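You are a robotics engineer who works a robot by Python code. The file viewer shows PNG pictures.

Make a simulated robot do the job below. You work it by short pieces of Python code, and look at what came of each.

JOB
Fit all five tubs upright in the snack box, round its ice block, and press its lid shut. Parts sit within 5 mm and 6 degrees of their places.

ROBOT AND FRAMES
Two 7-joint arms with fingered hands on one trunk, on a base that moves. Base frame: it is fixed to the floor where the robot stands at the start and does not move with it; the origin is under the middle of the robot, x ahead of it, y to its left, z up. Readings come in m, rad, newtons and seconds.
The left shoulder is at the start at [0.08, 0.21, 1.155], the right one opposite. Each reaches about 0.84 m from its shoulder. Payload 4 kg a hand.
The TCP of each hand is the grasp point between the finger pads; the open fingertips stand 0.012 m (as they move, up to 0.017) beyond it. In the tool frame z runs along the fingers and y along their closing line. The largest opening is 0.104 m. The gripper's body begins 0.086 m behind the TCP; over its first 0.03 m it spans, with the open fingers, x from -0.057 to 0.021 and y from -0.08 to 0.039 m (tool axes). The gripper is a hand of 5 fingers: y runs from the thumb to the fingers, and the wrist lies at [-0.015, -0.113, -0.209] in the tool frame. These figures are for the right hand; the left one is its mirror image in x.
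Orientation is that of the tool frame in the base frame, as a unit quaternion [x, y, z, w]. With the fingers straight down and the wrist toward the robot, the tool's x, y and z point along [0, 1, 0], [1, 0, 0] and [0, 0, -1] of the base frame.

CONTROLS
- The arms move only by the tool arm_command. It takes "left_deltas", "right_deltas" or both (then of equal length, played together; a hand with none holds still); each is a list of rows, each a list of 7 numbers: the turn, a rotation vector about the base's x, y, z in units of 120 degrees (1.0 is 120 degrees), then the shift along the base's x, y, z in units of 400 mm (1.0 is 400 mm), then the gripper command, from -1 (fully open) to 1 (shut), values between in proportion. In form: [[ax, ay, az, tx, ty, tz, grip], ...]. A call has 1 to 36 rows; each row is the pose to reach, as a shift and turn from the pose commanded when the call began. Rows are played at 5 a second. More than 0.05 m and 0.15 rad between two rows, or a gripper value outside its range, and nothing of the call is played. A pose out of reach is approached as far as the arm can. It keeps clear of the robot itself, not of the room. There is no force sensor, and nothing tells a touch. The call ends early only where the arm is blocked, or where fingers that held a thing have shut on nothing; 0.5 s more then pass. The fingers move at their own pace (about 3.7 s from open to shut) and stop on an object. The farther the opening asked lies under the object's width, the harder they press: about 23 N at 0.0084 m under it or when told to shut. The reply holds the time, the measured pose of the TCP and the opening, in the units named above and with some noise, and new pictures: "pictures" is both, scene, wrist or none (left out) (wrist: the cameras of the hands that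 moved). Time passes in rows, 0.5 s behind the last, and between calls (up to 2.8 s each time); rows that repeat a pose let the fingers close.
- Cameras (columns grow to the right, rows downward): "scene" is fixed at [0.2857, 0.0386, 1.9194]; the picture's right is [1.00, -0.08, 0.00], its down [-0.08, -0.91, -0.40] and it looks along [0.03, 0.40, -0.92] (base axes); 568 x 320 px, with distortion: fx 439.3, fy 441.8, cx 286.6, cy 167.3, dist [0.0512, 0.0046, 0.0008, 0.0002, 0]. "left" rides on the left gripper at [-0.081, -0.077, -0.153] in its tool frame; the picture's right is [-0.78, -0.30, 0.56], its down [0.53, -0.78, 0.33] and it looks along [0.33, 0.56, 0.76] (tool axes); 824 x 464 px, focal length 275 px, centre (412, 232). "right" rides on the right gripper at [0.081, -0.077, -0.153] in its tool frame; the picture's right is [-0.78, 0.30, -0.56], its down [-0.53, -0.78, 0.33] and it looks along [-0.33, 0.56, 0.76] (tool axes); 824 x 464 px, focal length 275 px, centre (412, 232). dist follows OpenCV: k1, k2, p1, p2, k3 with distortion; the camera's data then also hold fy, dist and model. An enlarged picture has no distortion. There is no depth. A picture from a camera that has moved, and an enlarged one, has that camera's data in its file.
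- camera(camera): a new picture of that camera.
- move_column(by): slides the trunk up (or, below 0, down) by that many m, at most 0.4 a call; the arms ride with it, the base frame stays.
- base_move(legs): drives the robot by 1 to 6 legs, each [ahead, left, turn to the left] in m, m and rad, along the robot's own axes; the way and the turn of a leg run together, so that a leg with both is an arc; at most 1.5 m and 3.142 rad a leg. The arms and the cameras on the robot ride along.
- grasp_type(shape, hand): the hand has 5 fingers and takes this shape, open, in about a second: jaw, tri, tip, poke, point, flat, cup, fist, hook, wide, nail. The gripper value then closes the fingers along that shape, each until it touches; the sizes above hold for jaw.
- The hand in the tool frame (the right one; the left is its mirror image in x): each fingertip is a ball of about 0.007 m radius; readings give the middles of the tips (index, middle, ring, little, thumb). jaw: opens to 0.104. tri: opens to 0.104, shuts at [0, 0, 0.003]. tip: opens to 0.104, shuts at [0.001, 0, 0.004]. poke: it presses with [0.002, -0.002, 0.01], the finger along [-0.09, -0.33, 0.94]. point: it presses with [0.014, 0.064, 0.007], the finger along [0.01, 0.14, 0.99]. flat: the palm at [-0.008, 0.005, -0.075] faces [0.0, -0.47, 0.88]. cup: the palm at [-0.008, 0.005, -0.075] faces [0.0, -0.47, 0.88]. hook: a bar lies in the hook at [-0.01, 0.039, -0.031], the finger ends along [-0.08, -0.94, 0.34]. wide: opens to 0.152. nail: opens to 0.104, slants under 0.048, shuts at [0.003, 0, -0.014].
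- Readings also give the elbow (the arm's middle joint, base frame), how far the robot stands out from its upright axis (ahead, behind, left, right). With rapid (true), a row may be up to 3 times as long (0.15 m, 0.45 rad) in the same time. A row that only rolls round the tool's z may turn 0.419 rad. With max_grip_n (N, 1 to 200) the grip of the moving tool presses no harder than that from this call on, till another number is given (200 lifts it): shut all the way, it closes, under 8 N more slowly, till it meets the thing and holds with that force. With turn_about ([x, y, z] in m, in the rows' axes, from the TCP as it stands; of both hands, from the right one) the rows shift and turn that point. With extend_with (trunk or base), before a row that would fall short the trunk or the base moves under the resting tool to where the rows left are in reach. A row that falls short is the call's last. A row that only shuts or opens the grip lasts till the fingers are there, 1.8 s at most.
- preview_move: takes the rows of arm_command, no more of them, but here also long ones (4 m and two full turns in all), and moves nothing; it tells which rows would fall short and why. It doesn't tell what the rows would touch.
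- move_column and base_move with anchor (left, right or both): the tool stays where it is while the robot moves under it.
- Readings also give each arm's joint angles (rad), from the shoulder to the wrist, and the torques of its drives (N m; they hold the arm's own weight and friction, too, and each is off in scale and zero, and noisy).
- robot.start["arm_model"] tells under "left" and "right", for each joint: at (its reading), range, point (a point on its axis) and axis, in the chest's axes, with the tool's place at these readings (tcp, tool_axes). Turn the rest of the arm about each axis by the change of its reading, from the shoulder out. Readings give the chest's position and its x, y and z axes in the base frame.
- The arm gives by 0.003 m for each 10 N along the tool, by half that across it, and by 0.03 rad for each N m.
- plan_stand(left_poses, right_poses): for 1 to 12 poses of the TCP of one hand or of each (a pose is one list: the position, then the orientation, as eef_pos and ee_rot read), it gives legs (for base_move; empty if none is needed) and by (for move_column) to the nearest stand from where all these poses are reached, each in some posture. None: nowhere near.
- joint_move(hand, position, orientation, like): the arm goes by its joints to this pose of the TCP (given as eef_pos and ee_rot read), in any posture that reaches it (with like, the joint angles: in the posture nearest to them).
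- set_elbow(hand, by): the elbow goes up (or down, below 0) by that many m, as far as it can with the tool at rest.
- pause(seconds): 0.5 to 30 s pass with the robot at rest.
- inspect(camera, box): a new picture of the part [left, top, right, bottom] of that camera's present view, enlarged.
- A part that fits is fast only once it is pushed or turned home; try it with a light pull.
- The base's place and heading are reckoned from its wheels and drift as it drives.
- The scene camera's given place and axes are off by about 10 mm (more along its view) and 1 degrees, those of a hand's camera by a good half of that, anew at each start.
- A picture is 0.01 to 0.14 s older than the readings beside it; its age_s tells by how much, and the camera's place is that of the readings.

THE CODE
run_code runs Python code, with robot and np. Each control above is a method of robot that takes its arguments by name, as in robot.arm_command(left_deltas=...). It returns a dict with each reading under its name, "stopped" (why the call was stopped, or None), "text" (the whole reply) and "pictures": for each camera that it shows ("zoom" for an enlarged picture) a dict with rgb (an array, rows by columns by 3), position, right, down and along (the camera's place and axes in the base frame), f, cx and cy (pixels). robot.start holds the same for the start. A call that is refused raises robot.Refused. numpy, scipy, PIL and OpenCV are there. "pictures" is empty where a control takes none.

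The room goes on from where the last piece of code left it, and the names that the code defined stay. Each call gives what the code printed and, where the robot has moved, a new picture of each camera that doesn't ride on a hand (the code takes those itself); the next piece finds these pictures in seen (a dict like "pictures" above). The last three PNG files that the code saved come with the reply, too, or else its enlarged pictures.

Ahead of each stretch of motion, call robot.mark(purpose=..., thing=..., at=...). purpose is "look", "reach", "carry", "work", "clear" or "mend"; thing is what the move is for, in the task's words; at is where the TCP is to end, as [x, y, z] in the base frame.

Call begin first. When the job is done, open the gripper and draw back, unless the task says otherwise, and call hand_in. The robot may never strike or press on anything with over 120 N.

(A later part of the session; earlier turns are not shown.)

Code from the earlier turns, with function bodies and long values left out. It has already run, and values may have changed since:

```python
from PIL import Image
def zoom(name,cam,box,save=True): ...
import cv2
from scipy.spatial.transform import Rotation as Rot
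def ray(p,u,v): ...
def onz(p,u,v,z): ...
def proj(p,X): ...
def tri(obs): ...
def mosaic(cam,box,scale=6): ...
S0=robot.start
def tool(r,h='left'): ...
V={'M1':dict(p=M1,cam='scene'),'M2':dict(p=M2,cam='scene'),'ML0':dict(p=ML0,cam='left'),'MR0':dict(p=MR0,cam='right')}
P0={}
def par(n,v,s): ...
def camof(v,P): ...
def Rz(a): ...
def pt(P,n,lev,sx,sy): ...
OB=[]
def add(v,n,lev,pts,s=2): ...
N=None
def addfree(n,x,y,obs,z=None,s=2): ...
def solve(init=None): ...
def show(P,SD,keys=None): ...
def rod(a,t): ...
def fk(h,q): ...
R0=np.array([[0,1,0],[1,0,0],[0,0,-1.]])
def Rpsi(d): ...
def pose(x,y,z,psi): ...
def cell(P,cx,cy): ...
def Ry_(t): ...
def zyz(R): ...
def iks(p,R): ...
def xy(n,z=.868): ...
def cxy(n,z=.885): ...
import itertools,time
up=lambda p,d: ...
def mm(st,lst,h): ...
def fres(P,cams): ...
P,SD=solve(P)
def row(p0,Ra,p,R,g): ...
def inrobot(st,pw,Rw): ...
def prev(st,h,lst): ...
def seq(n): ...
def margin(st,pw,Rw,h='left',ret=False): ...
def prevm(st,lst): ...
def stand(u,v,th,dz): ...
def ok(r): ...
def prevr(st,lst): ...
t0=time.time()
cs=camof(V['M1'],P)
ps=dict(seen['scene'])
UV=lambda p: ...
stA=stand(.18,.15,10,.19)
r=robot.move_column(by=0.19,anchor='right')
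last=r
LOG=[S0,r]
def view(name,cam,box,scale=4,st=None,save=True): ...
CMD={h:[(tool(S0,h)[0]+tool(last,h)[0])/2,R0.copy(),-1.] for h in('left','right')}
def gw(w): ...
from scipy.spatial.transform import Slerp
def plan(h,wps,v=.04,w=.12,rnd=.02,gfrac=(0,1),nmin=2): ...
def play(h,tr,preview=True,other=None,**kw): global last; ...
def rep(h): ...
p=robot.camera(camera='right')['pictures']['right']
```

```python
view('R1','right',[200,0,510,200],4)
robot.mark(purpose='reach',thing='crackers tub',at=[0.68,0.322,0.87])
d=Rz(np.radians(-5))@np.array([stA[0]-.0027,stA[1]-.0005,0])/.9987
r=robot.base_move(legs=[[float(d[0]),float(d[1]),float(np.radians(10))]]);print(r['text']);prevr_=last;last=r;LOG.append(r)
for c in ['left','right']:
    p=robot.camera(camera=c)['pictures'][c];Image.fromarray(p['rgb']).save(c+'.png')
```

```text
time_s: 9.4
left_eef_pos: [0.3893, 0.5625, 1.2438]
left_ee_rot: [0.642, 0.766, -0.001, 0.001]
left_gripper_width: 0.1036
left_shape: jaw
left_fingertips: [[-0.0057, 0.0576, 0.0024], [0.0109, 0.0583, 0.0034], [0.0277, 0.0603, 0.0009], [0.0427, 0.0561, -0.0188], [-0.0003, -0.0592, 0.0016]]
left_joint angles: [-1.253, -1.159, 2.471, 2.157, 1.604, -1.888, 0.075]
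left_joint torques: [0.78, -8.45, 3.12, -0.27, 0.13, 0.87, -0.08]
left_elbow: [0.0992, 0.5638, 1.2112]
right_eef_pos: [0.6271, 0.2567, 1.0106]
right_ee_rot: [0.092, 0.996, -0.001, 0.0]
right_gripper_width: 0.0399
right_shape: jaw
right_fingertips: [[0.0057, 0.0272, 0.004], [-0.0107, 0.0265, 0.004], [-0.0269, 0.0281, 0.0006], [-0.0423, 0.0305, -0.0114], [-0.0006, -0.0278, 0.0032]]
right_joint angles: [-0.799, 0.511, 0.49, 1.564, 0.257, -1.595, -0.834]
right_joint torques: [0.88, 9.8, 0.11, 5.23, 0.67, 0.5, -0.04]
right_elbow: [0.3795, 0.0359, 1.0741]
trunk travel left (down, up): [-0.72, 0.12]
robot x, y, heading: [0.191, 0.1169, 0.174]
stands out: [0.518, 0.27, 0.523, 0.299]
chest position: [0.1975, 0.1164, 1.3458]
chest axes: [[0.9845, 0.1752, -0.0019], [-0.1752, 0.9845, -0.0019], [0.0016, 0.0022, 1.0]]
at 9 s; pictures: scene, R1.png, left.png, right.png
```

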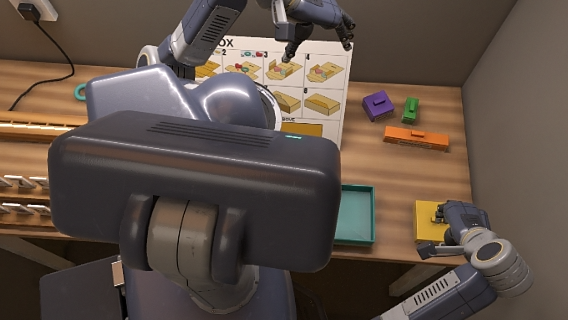

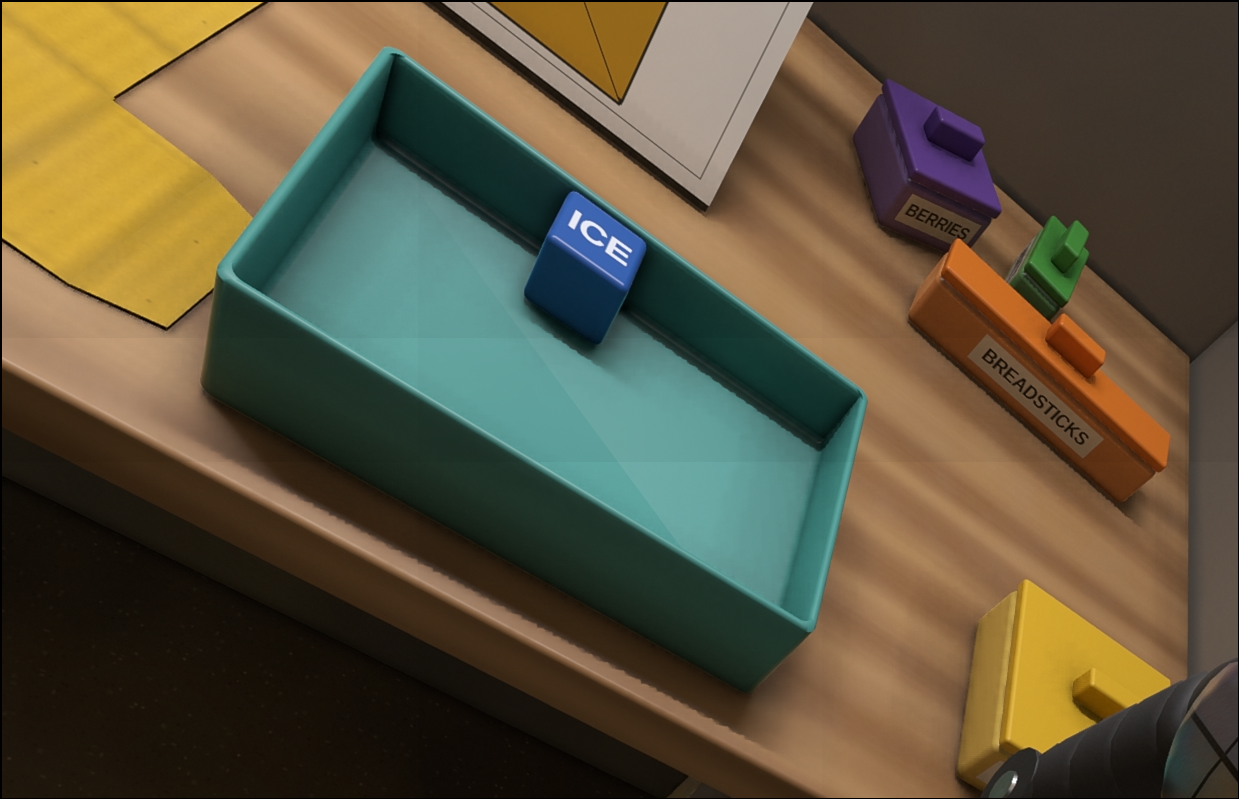

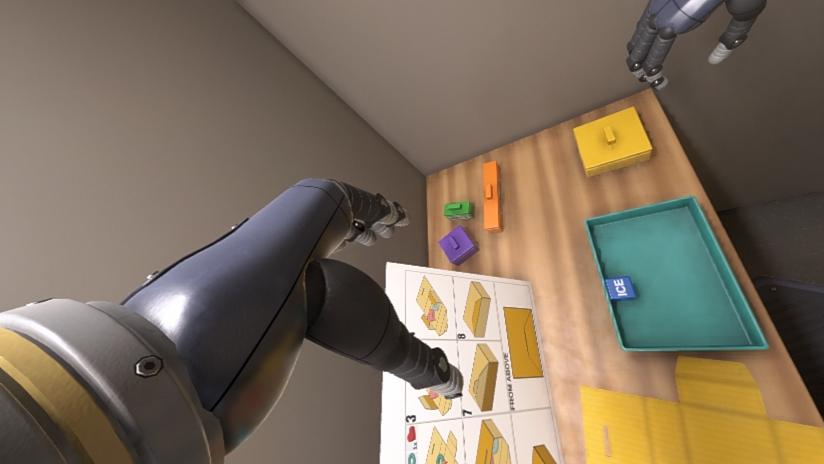

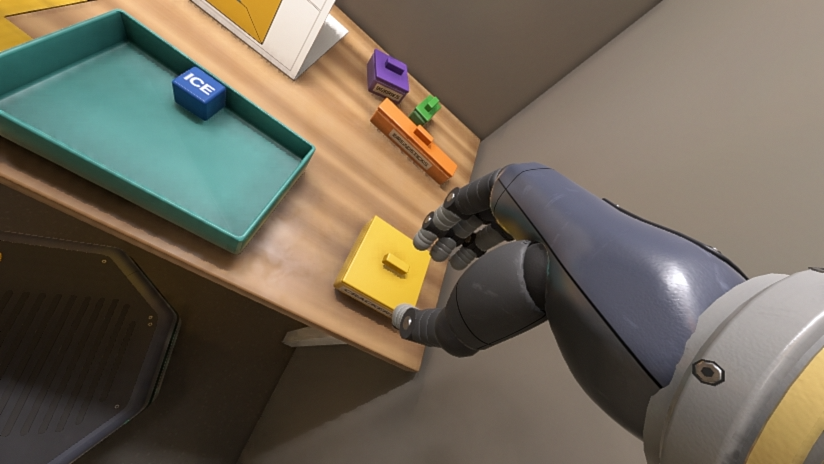

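```python
par('A_x',0,.02);par('A_y',0,.02);par('A_a',0,.03)
view('L2','left',[420,30,780,400],4,'A')
view('R2','right',[0,0,470,330],3,'A')
```

```text
at 9 s; pictures: L2.png, R2.png
```

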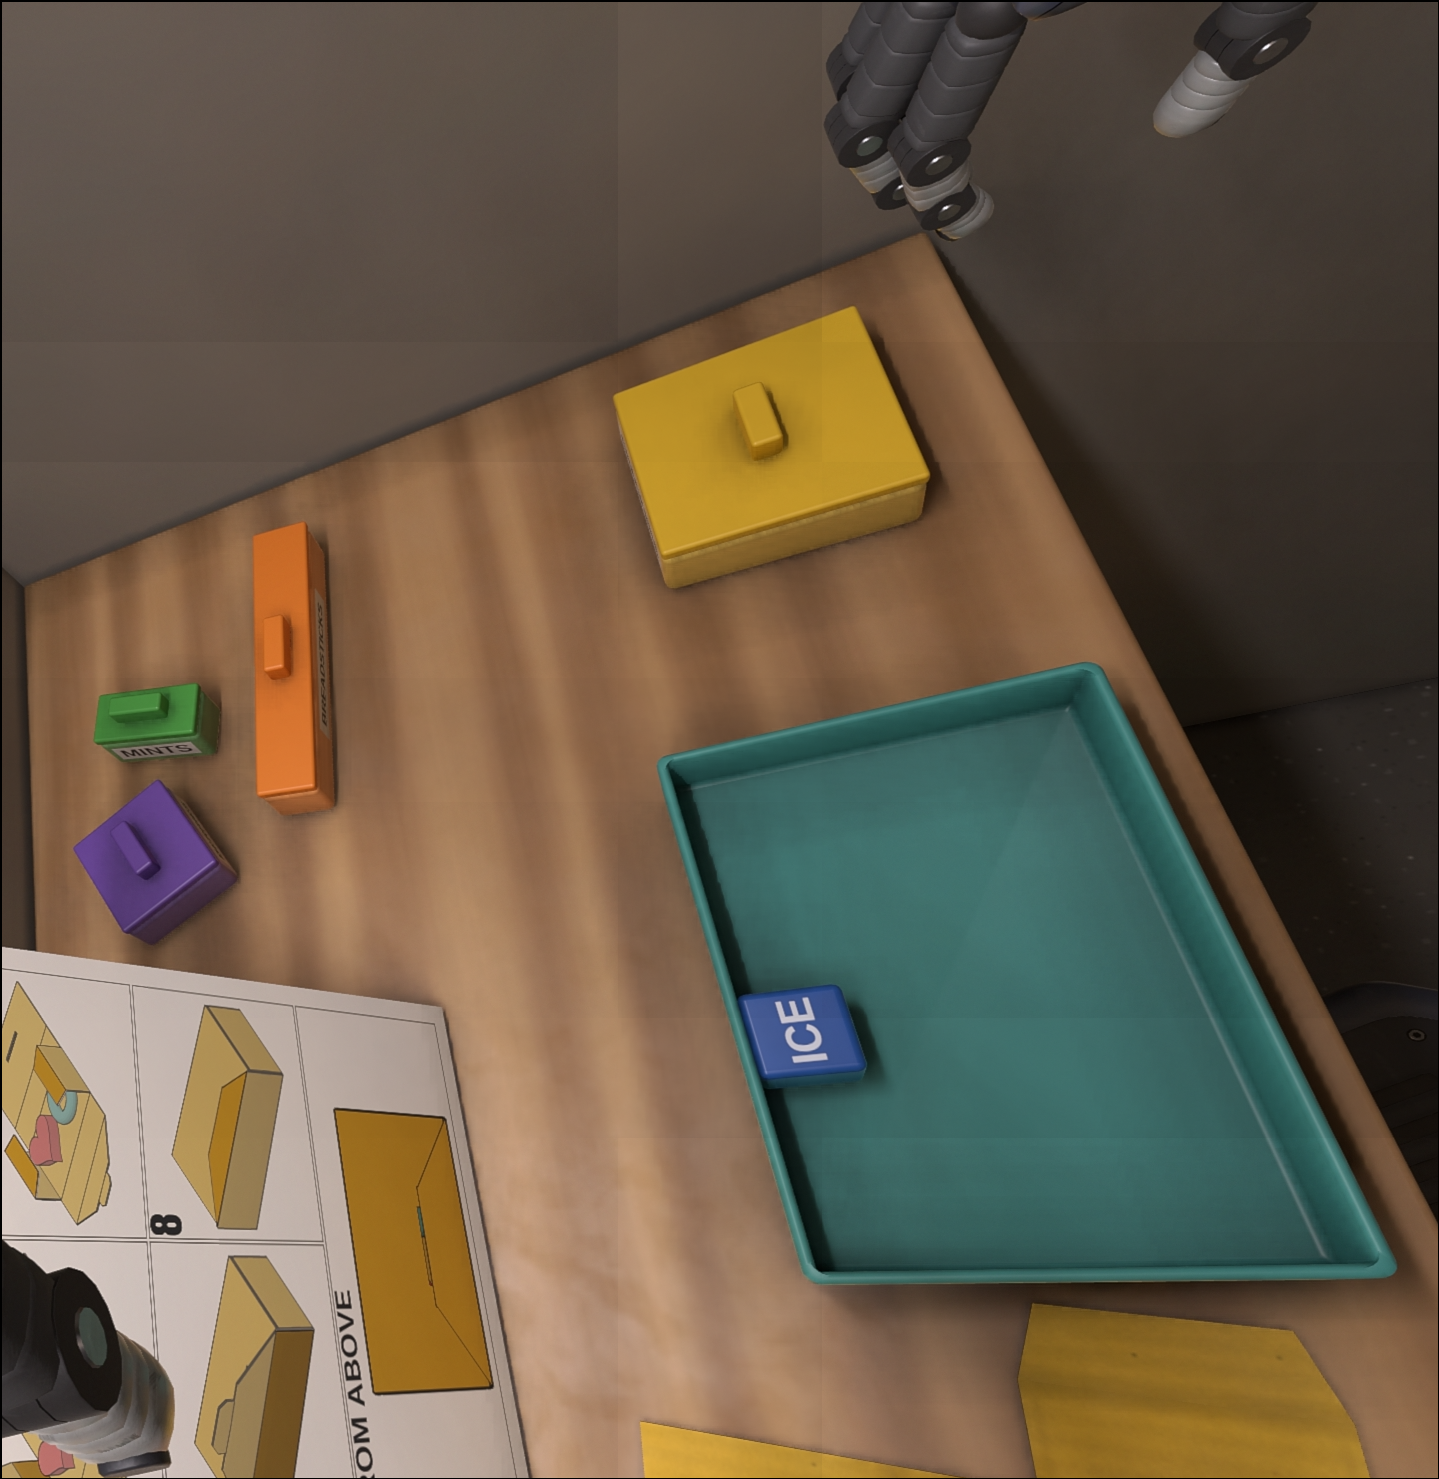

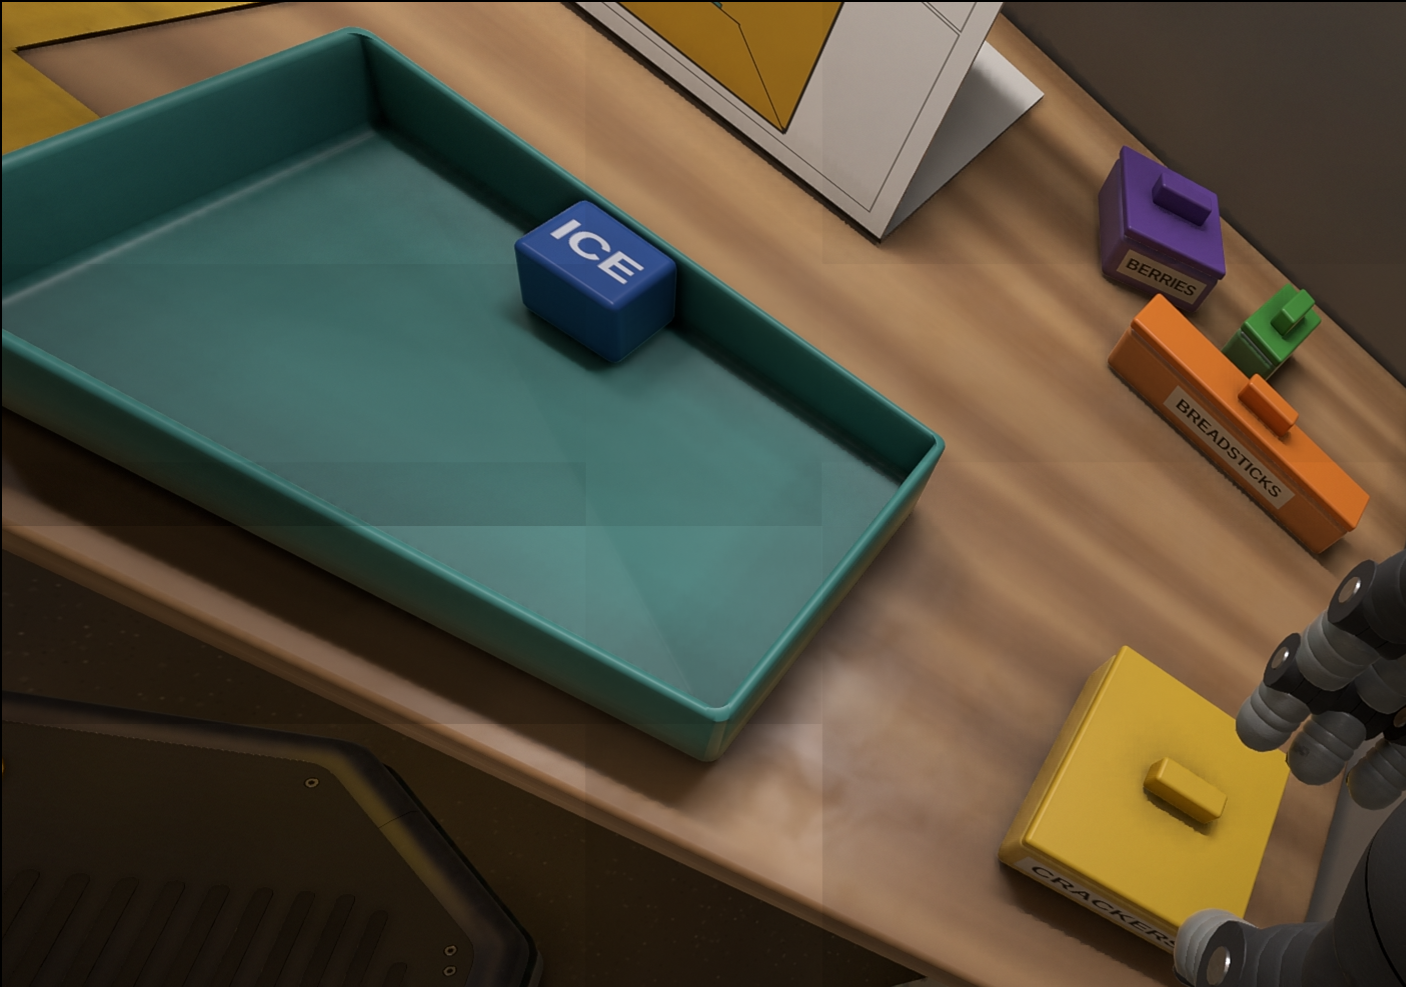

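```python
add('L1','box','top',[(526,823),(417,458),(668,341),(845,728)]);add('L1','box','bot',[(562,834),N,N,(857,749)],3)
add('L1','yel','top',[(424,304),(385,189),(528,107),(579,223)]);add('L1','yel','bot',[(446,330),N,N,(593,254)],3)
add('L1','ora','top',[(168,537),(155,330),(191,314),(209,522)]);add('L1','pur','top',[(82,661),(39,603),N,(138,603)])
addfree('tc',0,0,[('L1',(586,47))],s=3);addfree('pc',0,0,[('L1',(314,679))])
addfree('y1',0,0,[('L1',(691,814)),('M3',(815,392)),('L2',(1032,1303))]);addfree('y2',0,0,[('L1',(837,795)),('M3',(785,530)),('R1',(167,327)),('L2',(1293,1330))])
addfree('y3',.29,.55,[('L1',(461,969)),('M3',(742,104)),('L2',(641,1422))]);addfree('y4',.15,.58,[('L1',(501,1287)),('M3',(453,50))])
addfree('y5',.26,.43,[('L1',(702,950)),('M3',(684,347)),('R1',(114,98)),('R2',(14,48))]);addfree('y6',.23,.35,[('L1',(898,935)),('M3',(640,520))]);addfree('y7',.1,.35,[('L1',(1150,1334)),('M3',(306,548))])
addfree('pe',.43,.57,[('M1',(275,394)),('L1',(314,764)),('R1',(621,103)),('L2',(445,1118)),('R2',(785,132))],z=.83,s=1.5)
addfree('pf',.47,.56,[('M1',(377,409)),('ML0',(227,801)),('L1',(305,691)),('R1',(704,180)),('L2',(435,1024)),('R2',(870,211))],z=.83,s=1.5)
add('R1','box','top',[(388,43),(869,396),(815,632),(215,270)]);add('R1','box','bot',[N,N,(748,694),(200,388)],3)
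add('R1','ice','top',[(572,188),(649,242),(626,290),(545,234)]);add('R1','ice','bot',[N,N,(599,346),(523,293)])
add('R1','ora','top',[(959,238),(1170,436),(1166,468),(946,266)]);add('R1','ora','bot',[N,N,(1124,504),(907,318)],3)
add('R1','pur','top',[(888,79),N,(1002,209),(915,171)]);add('R1','yel','top',[(1026,578),N,N,N])
add('L2','box','top',[(808,1284),(656,760),(1097,660),(1402,1277)]);add('L2','ice','top',[(760,1078),(736,994),(838,984),(868,1072)])
add('L2','yel','top',[(663,555),(613,396),(855,306),(931,477)]);add('L2','yel','bot',[(669,590),N,N,(920,519)],3);add('L2','yel','htop',[(754,446),(733,390),(762,381),(784,438)])
add('L2','ora','top',[(257,796),(253,536),(306,521),(317,787)]);add('L2','ora','htop',[(264,671),(263,618),(285,615),(287,668)])
add('L2','gre','top',[(199,732),(94,742),(97,696),(198,683)]);add('L2','pur','top',[(129,933),(73,849),(159,779),(220,858)])
add('R2','box','top',[(358,24),(947,443),(721,727),N]);add('R2','box','bot',[N,N,(710,765),N],3)
add('R2','ice','top',[(583,198),(679,264),(615,311),(512,243)]);add('R2','ice','bot',[N,N,(614,367),(522,303)])
add('R2','yel','top',[(1125,644),N,N,(1020,840)]);add('R2','yel','bot',[N,N,N,(997,858)],3);add('R2','yel','htop',[(1166,757),(1228,796),(1219,819),(1157,780)])
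add('R2','ora','top',[(1160,293),(1370,495),(1356,529),(1132,319)]);add('R2','ora','bot',[N,N,(1322,555),(1107,362)],3)
add('R2','pur','top',[(1124,145),(1217,195),(1226,275),(1126,226)]);add('R2','gre','top',[(1243,323),(1290,283),(1321,320),(1277,361)])
for v,w in(('ML0','FL'),('MR0','FR')):
    V[v]['own']=v
    for i in range(3): par(f'{v}_t{i}',0,.0007);par(f'{v}_r{i}',0,.0015)
P,SD=solve(P);show(P,SD)
```

```text
rms 0.7246283192153642
scene_t0 1.3±3.4; scene_r0 0.02±0.16°; scene_t1 -2.7±3.2; scene_r1 0.13±0.18°; scene_t2 11.4±2.2; scene_r2 1.46±0.15°; left_t0 -2.2±0.7; left_r0 0.22±0.14°; left_t1 -1.4±0.7; left_r1 -0.29±0.11°; left_t2 0.8±1.3; left_r2 0.19±0.13°; right_t0 -3.9±0.6; right_r0 0.04±0.14°; right_t1 5.4±0.7; right_r1 -0.23±0.11°; right_t2 4.1±1.1; right_r2 -0.00±0.12°; zt 822.4±1.7; hb 47.5±0.5; ht 34.6±0.4; hh 14.1±0.4; hl 33.5±0.3; hw 11.2±0.3; fl 16.7±0.6; hlid 38.6±2.4; hlh 21.2±1.3; lhl 69.1±1.0; lhw 14.6±0.8; wall 5.7±0.6; box_x 426.9±1.0; box_y 374.0±0.9; box_a -10.42±0.16°; box_L 210.9±0.6; box_W 142.9±0.5; yel_x 682.2±1.5; yel_y 322.9±1.0; yel_a -10.82±0.20°; yel_L 99.5±0.5; yel_W 99.6±0.4; ora_x 686.5±1.8; ora_y 560.1±1.5; ora_a -16.11±0.23°; ora_L 167.5±0.7; ora_W 31.9±0.6; gre_x 691.0±2.0; gre_y 646.5±1.8; gre_a 68.90±0.52°; gre_L 66.9±0.8; gre_W 31.2±0.6; pur_x 605.1±1.8; pur_y 671.4±1.8; pur_a 17.02±0.40°; pur_L 65.6±0.6; pur_W 64.2±0.6; red_x 50.1±1.5; red_y 510.0±1.7; red_a 52.42±0.46°; red_L 99.6±0.8; red_W 31.5±0.8; lid_x -71.4±2.3; lid_y 682.0±2.7; lid_a 79.88±0.37°; lid_L 216.2±1.9; lid_W 148.2±1.7; ice_x 419.4±1.1; ice_y 427.8±1.0; ice_a -10.74±0.43°; ice_L 32.9±0.3; ice_W 32.8±0.4; hi 46.0±0.5; tc_x 766.2±2.2; tc_y 210.9±1.4; pc_x 480.4±1.9; pc_y 553.8±1.9; pc_z 824.7±3.1; y1_x 316.8±1.1; y1_y 401.2±1.1; y2_x 297.3±1.0; y2_y 341.3±1.0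; L1_t0 -0.3±0.6; L1_r0 0.03±0.07°; L1_t1 0.1±0.6; L1_r1 0.07±0.07°; L1_t2 -0.2±0.6; L1_r2 -0.00±0.07°; R1_t0 0.6±0.6; R1_r0 -0.00±0.07°; R1_t1 -0.8±0.7; R1_r1 -0.04±0.07°; R1_t2 0.1±0.6; R1_r2 -0.05±0.07°; A_x 2.9±1.2; A_y 1.2±1.3; A_a 0.02±0.09°; L2_t0 0.3±0.7; L2_r0 -0.02±0.08°; L2_t1 -0.3±0.7; L2_r1 0.02±0.07°; L2_t2 -0.7±0.7; L2_r2 0.00±0.07°; R2_t0 -0.3±0.7; R2_r0 -0.02±0.07°; R2_t1 0.3±0.7; R2_r1 0.02±0.07°; R2_t2 -0.0±0.6; R2_r2 0.00±0.07°; y3_x 298.3±1.4; y3_y 540.6±1.4; y4_x 169.2±1.6; y4_y 583.3±1.8; y5_x 262.1±1.1; y5_y 428.3±1.2; y6_x 236.9±1.1; y6_y 352.7±1.2; y7_x 94.6±1.3; y7_y 355.9±1.4; pe_x 428.6±1.4; pe_y 569.0±1.5; pe_z 835.9±1.9; pf_x 472.9±1.5; pf_y 558.1±1.4; pf_z 832.7±1.9; ML0_t0 -0.3±0.6; ML0_r0 0.03±0.07°; ML0_t1 0.6±0.6; ML0_r1 -0.09±0.08°; ML0_t2 1.3±0.8; ML0_r2 0.01±0.07°; MR0_t0 0.0±0.6; MR0_r0 0.01±0.08°; MR0_t1 -0.0±0.7; MR0_r1 -0.00±0.08°; MR0_t2 -0.1±0.6; MR0_r2 0.03±0.08°
at 9 s; pictures: none, as the robot has not moved
```

```python
from scipy.ndimage import map_coordinates
def cls(n,rgb):
    h=cv2.cvtColor(np.clip(rgb,0,255).astype(np.float32).reshape(-1,1,3)/255,cv2.COLOR_RGB2HSV).reshape(rgb.shape);H,S,Vv=h[...,0],h[...,1],h[...,2]
    if n=='yel': return (H>37)&(H<58)&(S>.55)
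    if n=='ora': return (H>12)&(H<33)&(S>.68)
    if n=='gre': return (H>85)&(H<140)&(S>.35)
    if n=='pur': return (H>250)&(H<300)&(S>.35)
    if n=='red': return ((H>348)|(H<11))&(S>.42)
    if n=='ice': return (H>203)&(H<240)&(S>.45)
    if n in('box','lid'): return (H>135)&(H<195)&(S>.22)
    if n=='hand': return (S<.2)|((Vv<.13)&(S<.45))
def pose_of(P,n):
    R=Rz(P[n+'_a'])
    if n+'_rx' in P: R=R@Rot.from_rotvec([P[n+'_rx'],P[n+'_ry'],0]).as_matrix()
    return np.array([P[n+'_x'],P[n+'_y'],P['zt']+P.get(n+'_dz',0)]),R
def parts(P,n):
    k=n[:3];L,W=P[k+'_L'],P[k+'_W']
    if k=='box': return [(L,W,0,P['hb'],P['rbox'])]
    if k=='ice': return [(L,W,P['fl']-.0008,P['hi'],.002)]
    if k=='lid': return [(L,W,0,P['hlid'],P['rlid'])]
    return [(L,W,P['ht']-P['tp'],P['ht'],P['rp']),(L-2*P['ib'],W-2*P['ib'],0,P['ht']-P['tp'],P['rb']),(P['hl'],P['hw'],P['ht']-.002,P['ht']+P['hh'],.0017)]
par('rbox',.002,.0007);par('rlid',.004,.002);par('tp',.004,.0003);par('rp',.0012,.0006);par('rb',.0025,.001);par('ib',.0004,.0006)
CN=np.array(list(itertools.product([-1,1],repeat=3)))
def corners(P,n,i):
    L,W,z0,z1,r=parts(P,n)[i];t,R=pose_of(P,n)
    return t+(CN*[L/2-r,W/2-r,(z1-z0)/2-r]+[0,0,(z0+z1)/2])@R.T,r
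def hull(P,n,i,c,grow=0):
    X,r=corners(P,n,i);sp=np.array([[1,0,0],[-1,0,0],[0,1,0],[0,-1,0],[0,0,1],[0,0,-1]]+list(CN/3**.5))
    return cv2.convexHull(proj(c,(X[:,None]+sp*(r+grow)).reshape(-1,3)).astype(np.float32))
def sil(P,n,c):
    o=c['position'];out=[]
    for i in range(len(parts(P,n))):
        X,r=corners(P,n,i)
        if ((X-o)@c['along']).min()<.02: continue
        idx=cv2.convexHull(proj(c,X).astype(np.float32),returnPoints=False).ravel()
        for a,b in zip(idx,np.roll(idx,-1)):
            if (CN[a]!=CN[b]).sum()!=1: continue
            nn=np.cross(X[a]-o,X[b]-o);nn/=np.linalg.norm(nn)
            if nn@(X.mean(0)-o)>0: a,b,nn=b,a,-nn
            out.append((i,a,b,X[a]+nn*r,X[b]+nn*r,nn))
    return out
def detect(P,v,n,k=8,step=10,occ=(),c=None):
    c=c or camof(V[v],P);im=c['rgb'].astype(np.float32);h,w=im.shape[:2];out=[];kind=n[:3]
    Hs=[hull(P,n,i,c) for i in range(len(parts(P,n)))];Ho=[hull(P,m,i,c,.0015) for m in occ for i in range(len(parts(P,m)))]
    for i,a,b,A,B,nn in sil(P,n,c):
        if CN[a][2]!=CN[b][2] and (kind in('box','lid') or i!=1 and kind!='ice'): continue
        ua,ub=proj(c,[A,B]);Ln=np.linalg.norm(ub-ua)
        if Ln<14: continue
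        e=(ub-ua)/Ln;nv=np.array([-e[1],e[0]]);nv*=np.sign(nv@(proj(c,A+nn*.001)[0]-ua))
        mg=max(4,Ln*(.005 if kind in('box','lid') else .0015)/np.linalg.norm(B-A));pts=[]
        for s in np.linspace(mg,Ln-mg,min(60,max(2,int(Ln/step)))):
            q=ua+e*s
            if not(k+8<q[0]<w-k-8 and k+8<q[1]<h-k-8): continue
            if any(cv2.pointPolygonTest(H,(float(q[0]),float(q[1])),True)>-1.5 for j,H in enumerate(Hs) if j!=i): continue
            if any(cv2.pointPolygonTest(H,(float(q[0]),float(q[1])),True)>0 for H in Ho): continue
            ts=np.arange(-k-5,k+5.01,.5);g=q+ts[:,None,None]*nv+np.array([-1.5,0,1.5])[None,:,None]*e
            pr=np.stack([map_coordinates(im[...,ch],[g[...,1],g[...,0]],order=1).mean(1) for ch in range(3)],1)
            m=cls(kind,pr);cand=[j for j in range(9,len(ts)-10) if m[j] and not m[j+1] and m[j-7:j-2].mean()>.7 and m[j+3:j+9].mean()<.3]
            if not cand: continue
            j=min(cand,key=lambda j:abs(ts[j]));ci=pr[j-7:j-4].mean(0);co=pr[j+5:j+8].mean(0)
            if cls('hand',co[None])[0] or np.linalg.norm(ci-co)<22: continue
            al=np.clip((pr[j-5:j+7]-co)@(ci-co)/((ci-co)@(ci-co)),0,1)
            pts.append(q+nv*(ts[j-5]-.25+.5*al.sum()))
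        if len(pts)>=2: out.append((v,n,i,a,b,np.array(pts)))
    return out
def eres(P,c,E):
    v,n,i,a,b,pts=E;X,r=corners(P,n,i);o=c['position']
    nn=np.cross(X[a]-o,X[b]-o);nn/=np.linalg.norm(nn)
    ua,ub=proj(c,np.array([X[a]+nn*r,X[b]+nn*r]));e=(ub-ua)/np.linalg.norm(ub-ua)
    return (pts-ua)@np.array([-e[1],e[0]])
def squeeze(E):
    pts=E[5]
    if len(pts)<4: return E[:5]+(pts,),pts
    vx,vy,x0,y0=cv2.fitLine(pts.astype(np.float32),cv2.DIST_L1,0,.01,.01).ravel();e=np.array([vx,vy]);o=np.array([x0,y0])
    g=pts[np.abs((pts-o)@[-vy,vx])<1.2]
    if len(g)<3: return None,g
    vx,vy,x0,y0=cv2.fitLine(g.astype(np.float32),cv2.DIST_L2,0,.01,.01).ravel();e=np.array([vx,vy]);o=np.array([x0,y0]);s=(g-o)@e
    return E[:5]+(o+np.outer(np.percentile(s,[8,92]),e),),g
ED=[];RAW={}
def collect(P,v,n,**kw):
    o=[];RAW[v,n]=[]
    for E in detect(P,v,n,**kw):
        e,g=squeeze(E)
        if e: o.append(e);RAW[v,n].append(g)
    return o
def esig(E): return 1.6 if (CN[E[3]][2]<0 and CN[E[4]][2]<0) else .7
def edres(P,cams): return np.concatenate([eres(P,cams[E[0]],E)/esig(E) for E in ED])
def draw(P,v,ns,fn=None,c=None,crop=None,sc=1):
    c=c or camof(V[v],P);im=cv2.resize(c['rgb'],None,fx=sc,fy=sc,interpolation=cv2.INTER_CUBIC)
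    f=lambda u:tuple(int(x) for x in np.round(((np.clip(u,-9e3,9e3)+.5)*sc-.5)*16))
    for n in ns:
        for i,a,b,A,B,nn in sil(P,n,c):
            ua,ub=proj(c,[A,B]);cv2.line(im,f(ua),f(ub),(255,255,255),1,cv2.LINE_AA,4)
        for g in RAW.get((v,n),[]):
            for q in g: cv2.circle(im,f(q),24,(255,0,255),-1,cv2.LINE_AA,4)
    if crop: im=im[crop[1]*sc:crop[3]*sc,crop[0]*sc:crop[2]*sc]
    Image.fromarray(im).save(fn or v+'_o.png')
SEE={'M1':['box','ice','yel','ora','gre','pur'],'M2':['red','lid'],'M3':['red','lid'],'ML0':['box','ice','yel','ora'],'MR0':['box','yel'],'L1':['box','ice','yel','ora','pur'],'R1':['box','ice','yel','ora','pur'],'L2':['box','ice','yel','ora','gre','pur'],'R2':['box','ice','yel','ora','pur','gre']}
OB=[o if o[2] in('free','tab','htop','hbot') else o[:6]+(o[6]*3,) for o in OB]
EXTRA=[fres,edres]
for it in range(2):
    ED=[e for v in SEE for n in SEE[v] for e in collect(P,v,n,k=7 if it==0 else 4,occ=['ora'] if n in('pur','gre') else [])];t0=time.time()
    P,SD=solve(P);print(len(ED),time.time()-t0)
show(P,SD,['scene','left','right','zt','h','fl','wall','box','yel','ora','gre','pur','red','lid','ice','A_','r','ib','tp'])
print('edge rms',np.sqrt(np.mean(edres(P,{k:camof(v,P) for k,v in V.items()})**2)))
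for v in('L2','R2','R1'): draw(P,v,SEE[v])
```

```text
Traceback (most recent call last):
  File "code20", line 103, in <module>
    ED=[e for v in SEE for n in SEE[v] for e in collect(P,v,n,k=7 if it==0 else 4,occ=['ora'] if n in('pur','gre') else [])];t0=time.time()
                                                ~~~~~~~^^^^^^^^^^^^^^^^^^^^^^^^^^^^^^^^^^^^^^^^^^^^^^^^^^^^^^^^^^^^^^^^^^^^
  File "code20", line 83, in collect
    for E in detect(P,v,n,**kw):
             ~~~~~~^^^^^^^^^^^^
  File "code20", line 45, in detect
    Hs=[hull(P,n,i,c) for i in range(len(parts(P,n)))];Ho=[hull(P,m,i,c,.0015) for m in occ for i in range(len(parts(P,m)))]
                                         ~~~~~^^^^^
  File "code20", line 19, in parts
    if k=='box': return [(L,W,0,P['hb'],P['rbox'])]
                                        ~^^^^^^^^
KeyError: 'rbox'
at 9 s; pictures: none, as the robot has not moved
```

```python
P={**P0,**P}
for it in range(2):
    ED=[e for v in SEE for n in SEE[v] for e in collect(P,v,n,k=7 if it==0 else 4,occ=['ora'] if n in('pur','gre') else [])];t0=time.time()
    P,SD=solve(P);print(len(ED),time.time()-t0)
KEYS=['scene','left','right','zt','h','fl','wall','box','yel','ora','gre','pur','red','lid','ice','A_','r','ib','tp']
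show(P,SD,KEYS)
print('edge rms',np.sqrt(np.mean(edres(P,{k:camof(v,P) for k,v in V.items()})**2)))
for v in('L2','R2','R1'): draw(P,v,SEE[v])
```

```text
rms 0.8279299171906253
129 26.040381908416748
rms 0.7066631935840517
78 6.0932557582855225
scene_t0 5.0±3.0; scene_r0 0.15±0.17°; scene_t1 -0.5±3.4; scene_r1 -0.04±0.16°; scene_t2 8.4±2.2; scene_r2 1.46±0.14°; left_t0 -2.0±0.7; left_r0 0.29±0.14°; left_t1 -1.0±0.7; left_r1 -0.30±0.12°; left_t2 0.3±1.3; left_r2 0.39±0.13°; right_t0 -3.9±0.6; right_r0 -0.06±0.13°; right_t1 5.0±0.6; right_r1 -0.23±0.11°; right_t2 4.1±1.1; right_r2 0.03±0.12°; zt 821.0±1.8; hb 47.8±0.6; ht 35.2±0.6; hh 14.2±0.5; hl 33.6±0.3; hw 11.5±0.3; fl 17.4±0.6; hlid 40.0±6.3; hlh 19.7±1.5; wall 5.6±1.3; box_x 427.7±1.1; box_y 375.1±0.9; box_a -10.46±0.15°; box_L 212.4±0.6; box_W 144.2±0.5; yel_x 683.5±1.5; yel_y 323.6±1.0; yel_a -10.66±0.24°; yel_L 101.2±0.8; yel_W 99.2±0.7; ora_x 688.4±1.8; ora_y 560.7±1.5; ora_a -16.61±0.28°; ora_L 166.9±0.9; ora_W 33.0±1.0; gre_x 693.2±2.2; gre_y 647.8±2.0; gre_a 68.89±0.98°; gre_L 67.6±2.2; gre_W 30.0±1.4; pur_x 606.4±2.0; pur_y 674.1±1.9; pur_a 17.53±1.00°; pur_L 66.0±1.7; pur_W 61.4±1.4; red_x 49.6±1.6; red_y 511.2±1.7; red_a 52.22±0.98°; red_L 100.0±2.2; red_W 31.5±2.3; lid_x -73.2±3.0; lid_y 684.3±4.5; lid_a 79.66±0.22°; lid_L 217.9±2.6; lid_W 151.0±2.1; ice_x 420.3±1.2; ice_y 428.7±1.0; ice_a -10.38±0.31°; ice_L 32.9±0.1; ice_W 32.9±0.2; hi 47.1±0.5; A_x 4.5±1.2; A_y 1.6±1.3; A_a 0.07±0.09°; rbox 1.0±0.7; rlid 3.4±1.8; tp 4.0±0.3; rp 1.2±0.6; rb 0.4±1.1; ib 1.1±0.3
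edge rms 1.1588852151447797
at 9 s; pictures: L2_o.png, R2_o.png, R1_o.png
```

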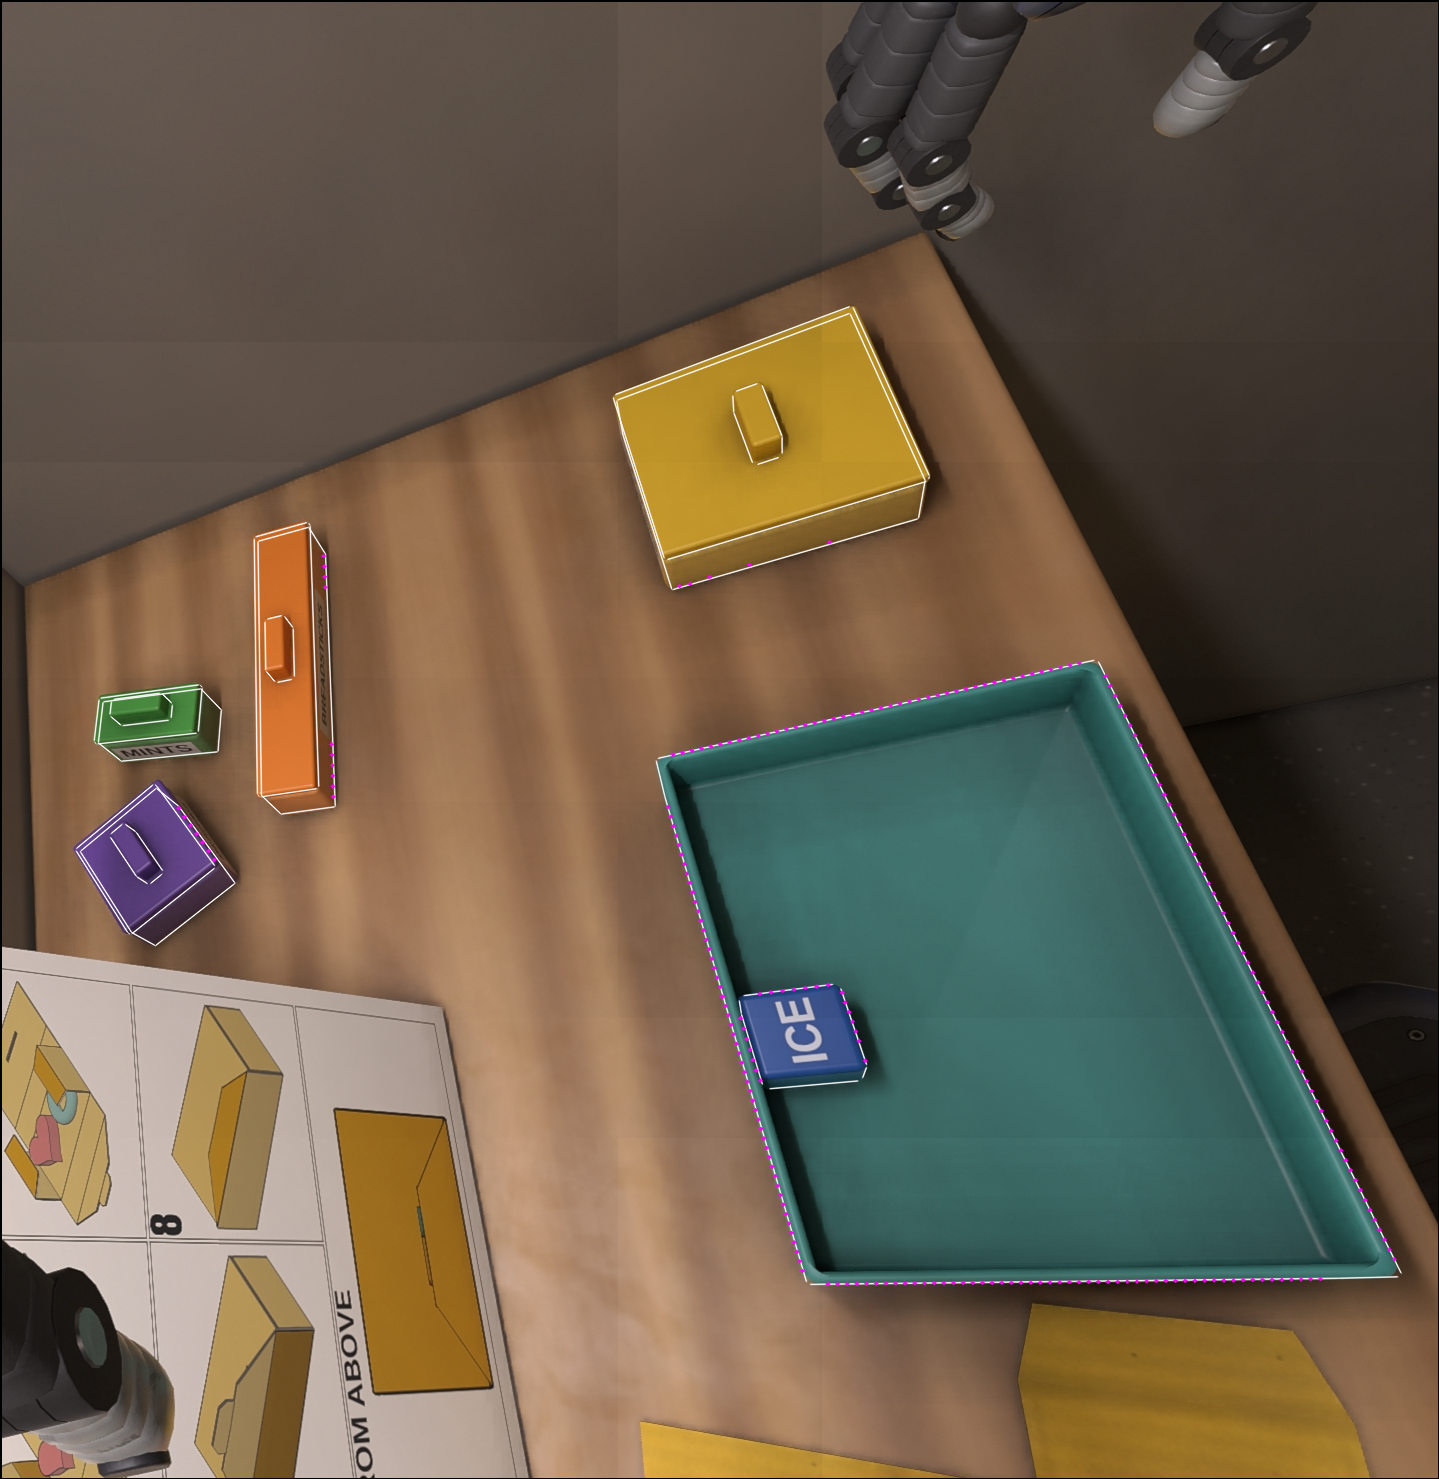

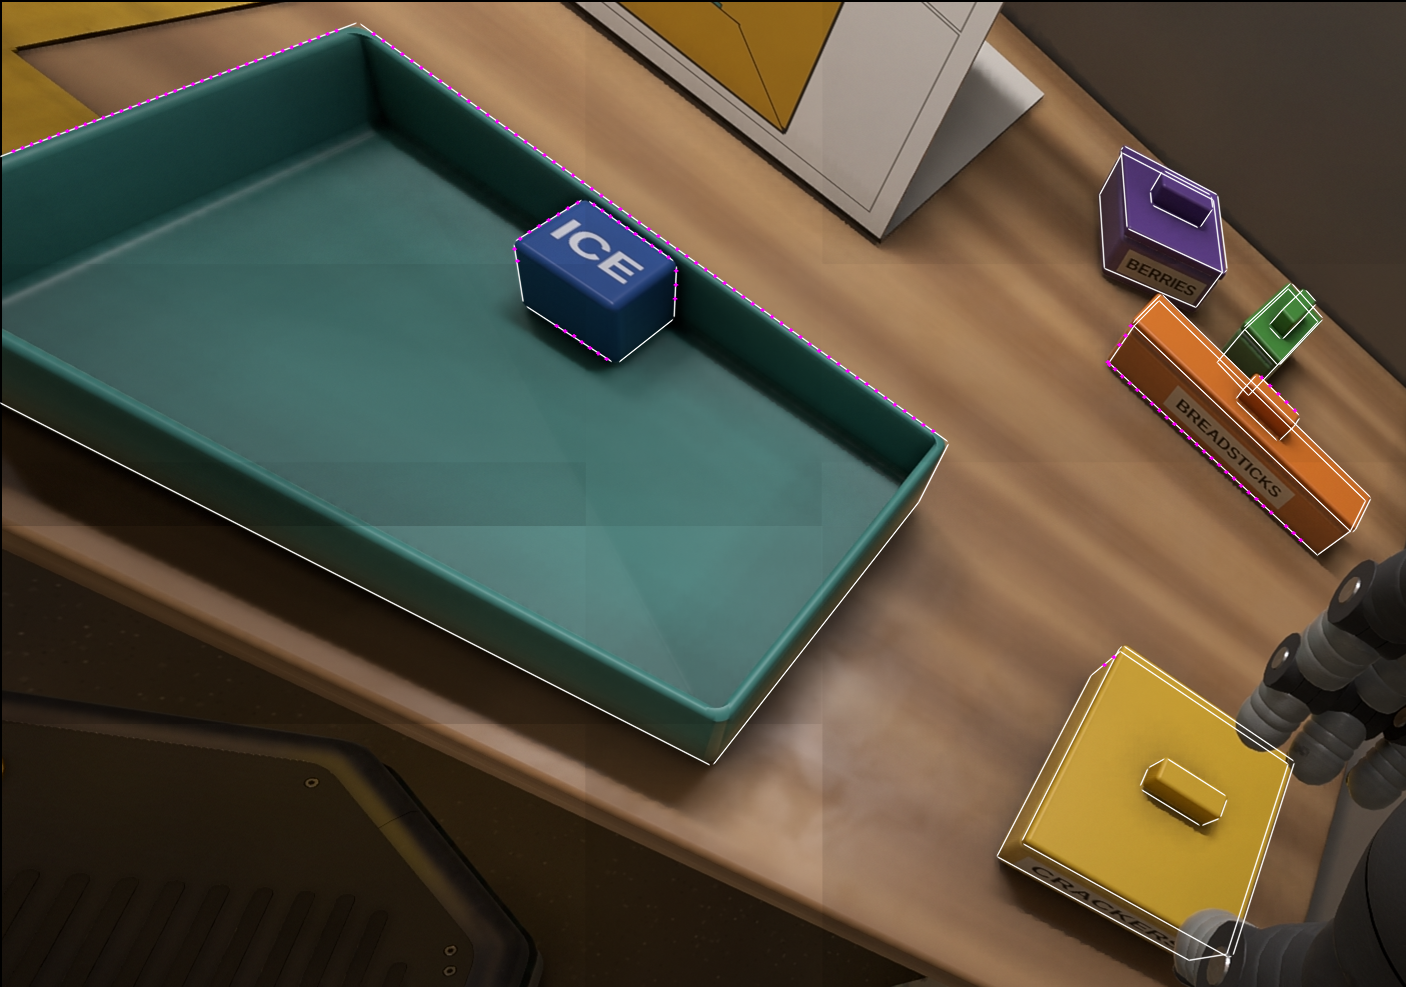

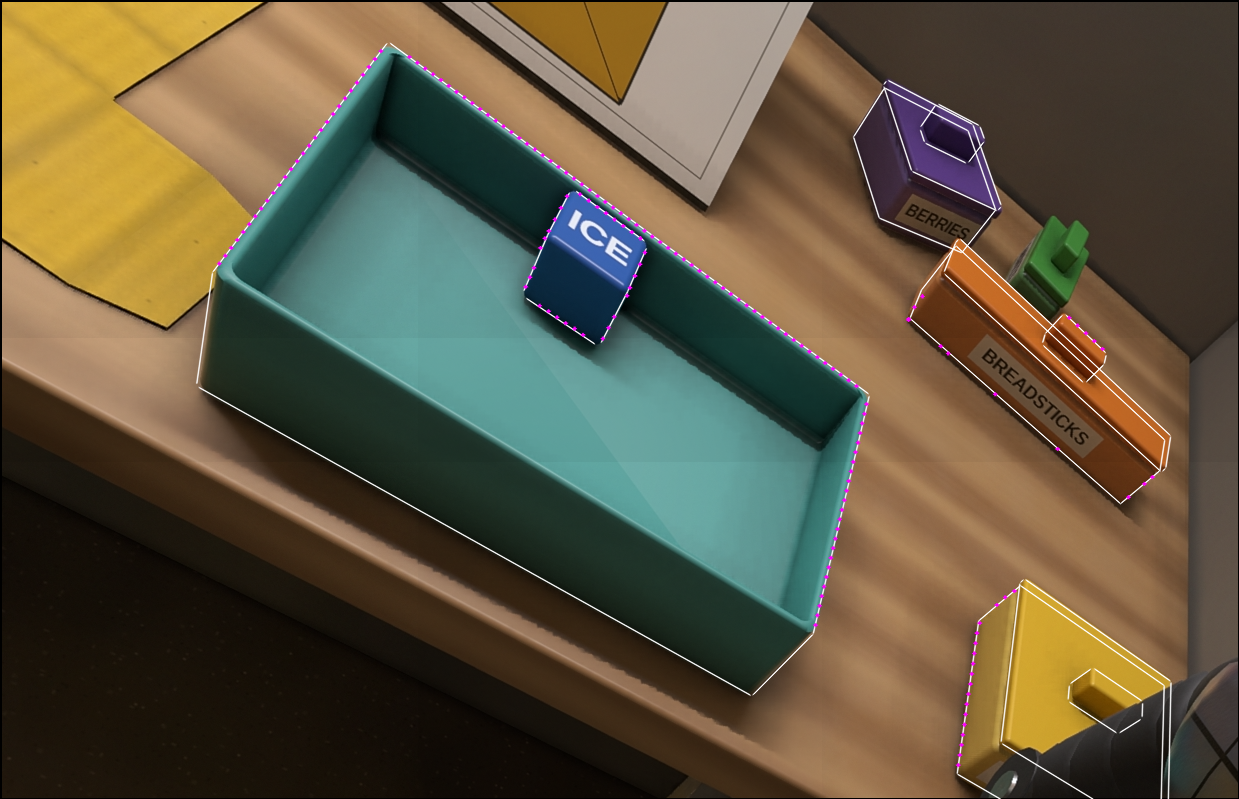

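```python
NC={'yel':(3,3),'ora':(5,1),'gre':(2,1),'pur':(2,2),'red':(3,1)}
par('cell',.034,.001);par('gap',.002,.002)
par('rbox',.0017,.0002);par('rlid',.004,.001);par('tp',.004,.0001);par('rp',.0012,.0002);par('rb',.002,.0003);par('ib',.0006,.0004)
def tie(P,cams): return np.array([(P[f'{n}_{k}']-(c*P['cell']-P['gap']))/.0001 for n in NC for k,c in zip('LW',NC[n])])
EXTRA=[fres,edres,tie]
P.update(cell=.034,gap=.002,rbox=.0017,rb=.002,ib=.0006)
for n in NC: P[n+'_L'],P[n+'_W']=NC[n][0]*.034-.002,NC[n][1]*.034-.002
for it in range(2):
    ED=[e for v in SEE for n in SEE[v] for e in collect(P,v,n,k=5,occ=['ora'] if n in('pur','gre') else [])];t0=time.time()
    cams={k:camof(v,P) for k,v in V.items()}
    print(len(ED),'big before',[(E[0],E[1],E[2],eres(P,cams[E[0]],E).round(1)) for E in ED if np.abs(eres(P,cams[E[0]],E)).max()>(5 if it==0 else 2)])
    P,SD=solve(P);print(len(ED),time.time()-t0)
KEYS+=['cell','gap'];show(P,SD,KEYS)
print('edge rms',np.sqrt(np.mean(edres(P,{k:camof(v,P) for k,v in V.items()})**2)))
for v in('M1',): draw(P,v,SEE[v])
```

```text
129 big before [('M1', 'ora', 1, array([ 0.7, -5.9])), ('M1', 'ora', 1, array([-1.8, -5.4])), ('ML0', 'ice', 0, array([ 0.2, -1. , -5.3])), ('ML0', 'ora', 1, array([2.3, 6.3])), ('R1', 'ora', 1, array([-5.4, -0.4])), ('L2', 'pur', 1, array([-5.6, -6.4]))]
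rms 0.8557483609037732
129 16.915644645690918
126 big before [('M1', 'ora', 1, array([ 1.7, -5.6])), ('M1', 'ora', 1, array([-1.3, -4.9])), ('M1', 'gre', 1, array([-4.7, -3.6])), ('M1', 'gre', 1, array([ 0.3, -2.9])), ('ML0', 'box', 0, array([-2.6, -2.7])), ('ML0', 'ice', 0, array([ 0.2, -0.9, -5.3])), ('ML0', 'yel', 1, array([-2.7, -1.6, -0.2])), ('ML0', 'yel', 1, array([-3.6, -4.2])), ('L1', 'ice', 0, array([-0.4, -2.9])), ('L1', 'yel', 1, array([-0.9, -2.2])), ('R1', 'ora', 1, array([-4.5,  0.9])), ('R1', 'ora', 1, array([-2.2, -6.1]))]
rms 0.8231790225361747
126 6.3836140632629395
scene_t0 3.8±2.4; scene_r0 0.15±0.11°; scene_t1 -0.4±2.2; scene_r1 -0.00±0.14°; scene_t2 9.0±2.0; scene_r2 1.47±0.13°; left_t0 -2.4±0.6; left_r0 0.21±0.12°; left_t1 -1.4±0.6; left_r1 -0.21±0.09°; left_t2 0.1±1.3; left_r2 0.31±0.12°; right_t0 -4.4±0.5; right_r0 0.09±0.10°; right_t1 5.6±0.5; right_r1 -0.13±0.09°; right_t2 3.4±1.1; right_r2 0.01±0.11°; zt 822.2±1.6; hb 48.1±0.4; ht 36.3±0.4; hh 13.8±0.3; hl 33.5±0.4; hw 11.7±0.3; fl 17.4±0.5; hlid 40.0±6.3; hlh 19.6±1.4; wall 5.6±1.3; box_x 427.1±1.0; box_y 374.5±0.8; box_a -10.40±0.15°; box_L 212.1±0.6; box_W 144.1±0.4; yel_x 681.9±1.4; yel_y 323.1±0.9; yel_a -10.73±0.17°; yel_L 99.6±0.4; yel_W 99.3±0.4; ora_x 687.0±1.7; ora_y 559.9±1.4; ora_a -16.50±0.18°; ora_L 166.7±0.5; ora_W 32.0±0.3; gre_x 691.6±1.8; gre_y 646.7±1.6; gre_a 67.76±0.40°; gre_L 65.7±0.3; gre_W 31.9±0.3; pur_x 605.5±1.7; pur_y 672.0±1.6; pur_a 16.60±0.31°; pur_L 65.7±0.3; pur_W 65.7±0.3; red_x 49.3±1.4; red_y 510.7±1.5; red_a 52.48±0.27°; red_L 99.4±0.4; red_W 32.0±0.3; lid_x -72.9±2.9; lid_y 683.2±4.3; lid_a 79.64±0.20°; lid_L 217.8±2.3; lid_W 151.0±1.8; ice_x 419.6±1.1; ice_y 428.1±0.9; ice_a -10.34±0.30°; ice_L 32.9±0.1; ice_W 32.9±0.2; hi 47.0±0.4; A_x 3.7±1.2; A_y 1.9±1.2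; A_a -0.01±0.09°; rbox 1.6±0.2; rlid 3.8±1.0; tp 4.0±0.1; rp 1.1±0.2; rb 1.1±0.6; ib 0.8±0.2; cell 33.7±0.1; gap 1.7±0.3
edge rms 1.2368806383352304
at 9 s; pictures: M1_o.png
```

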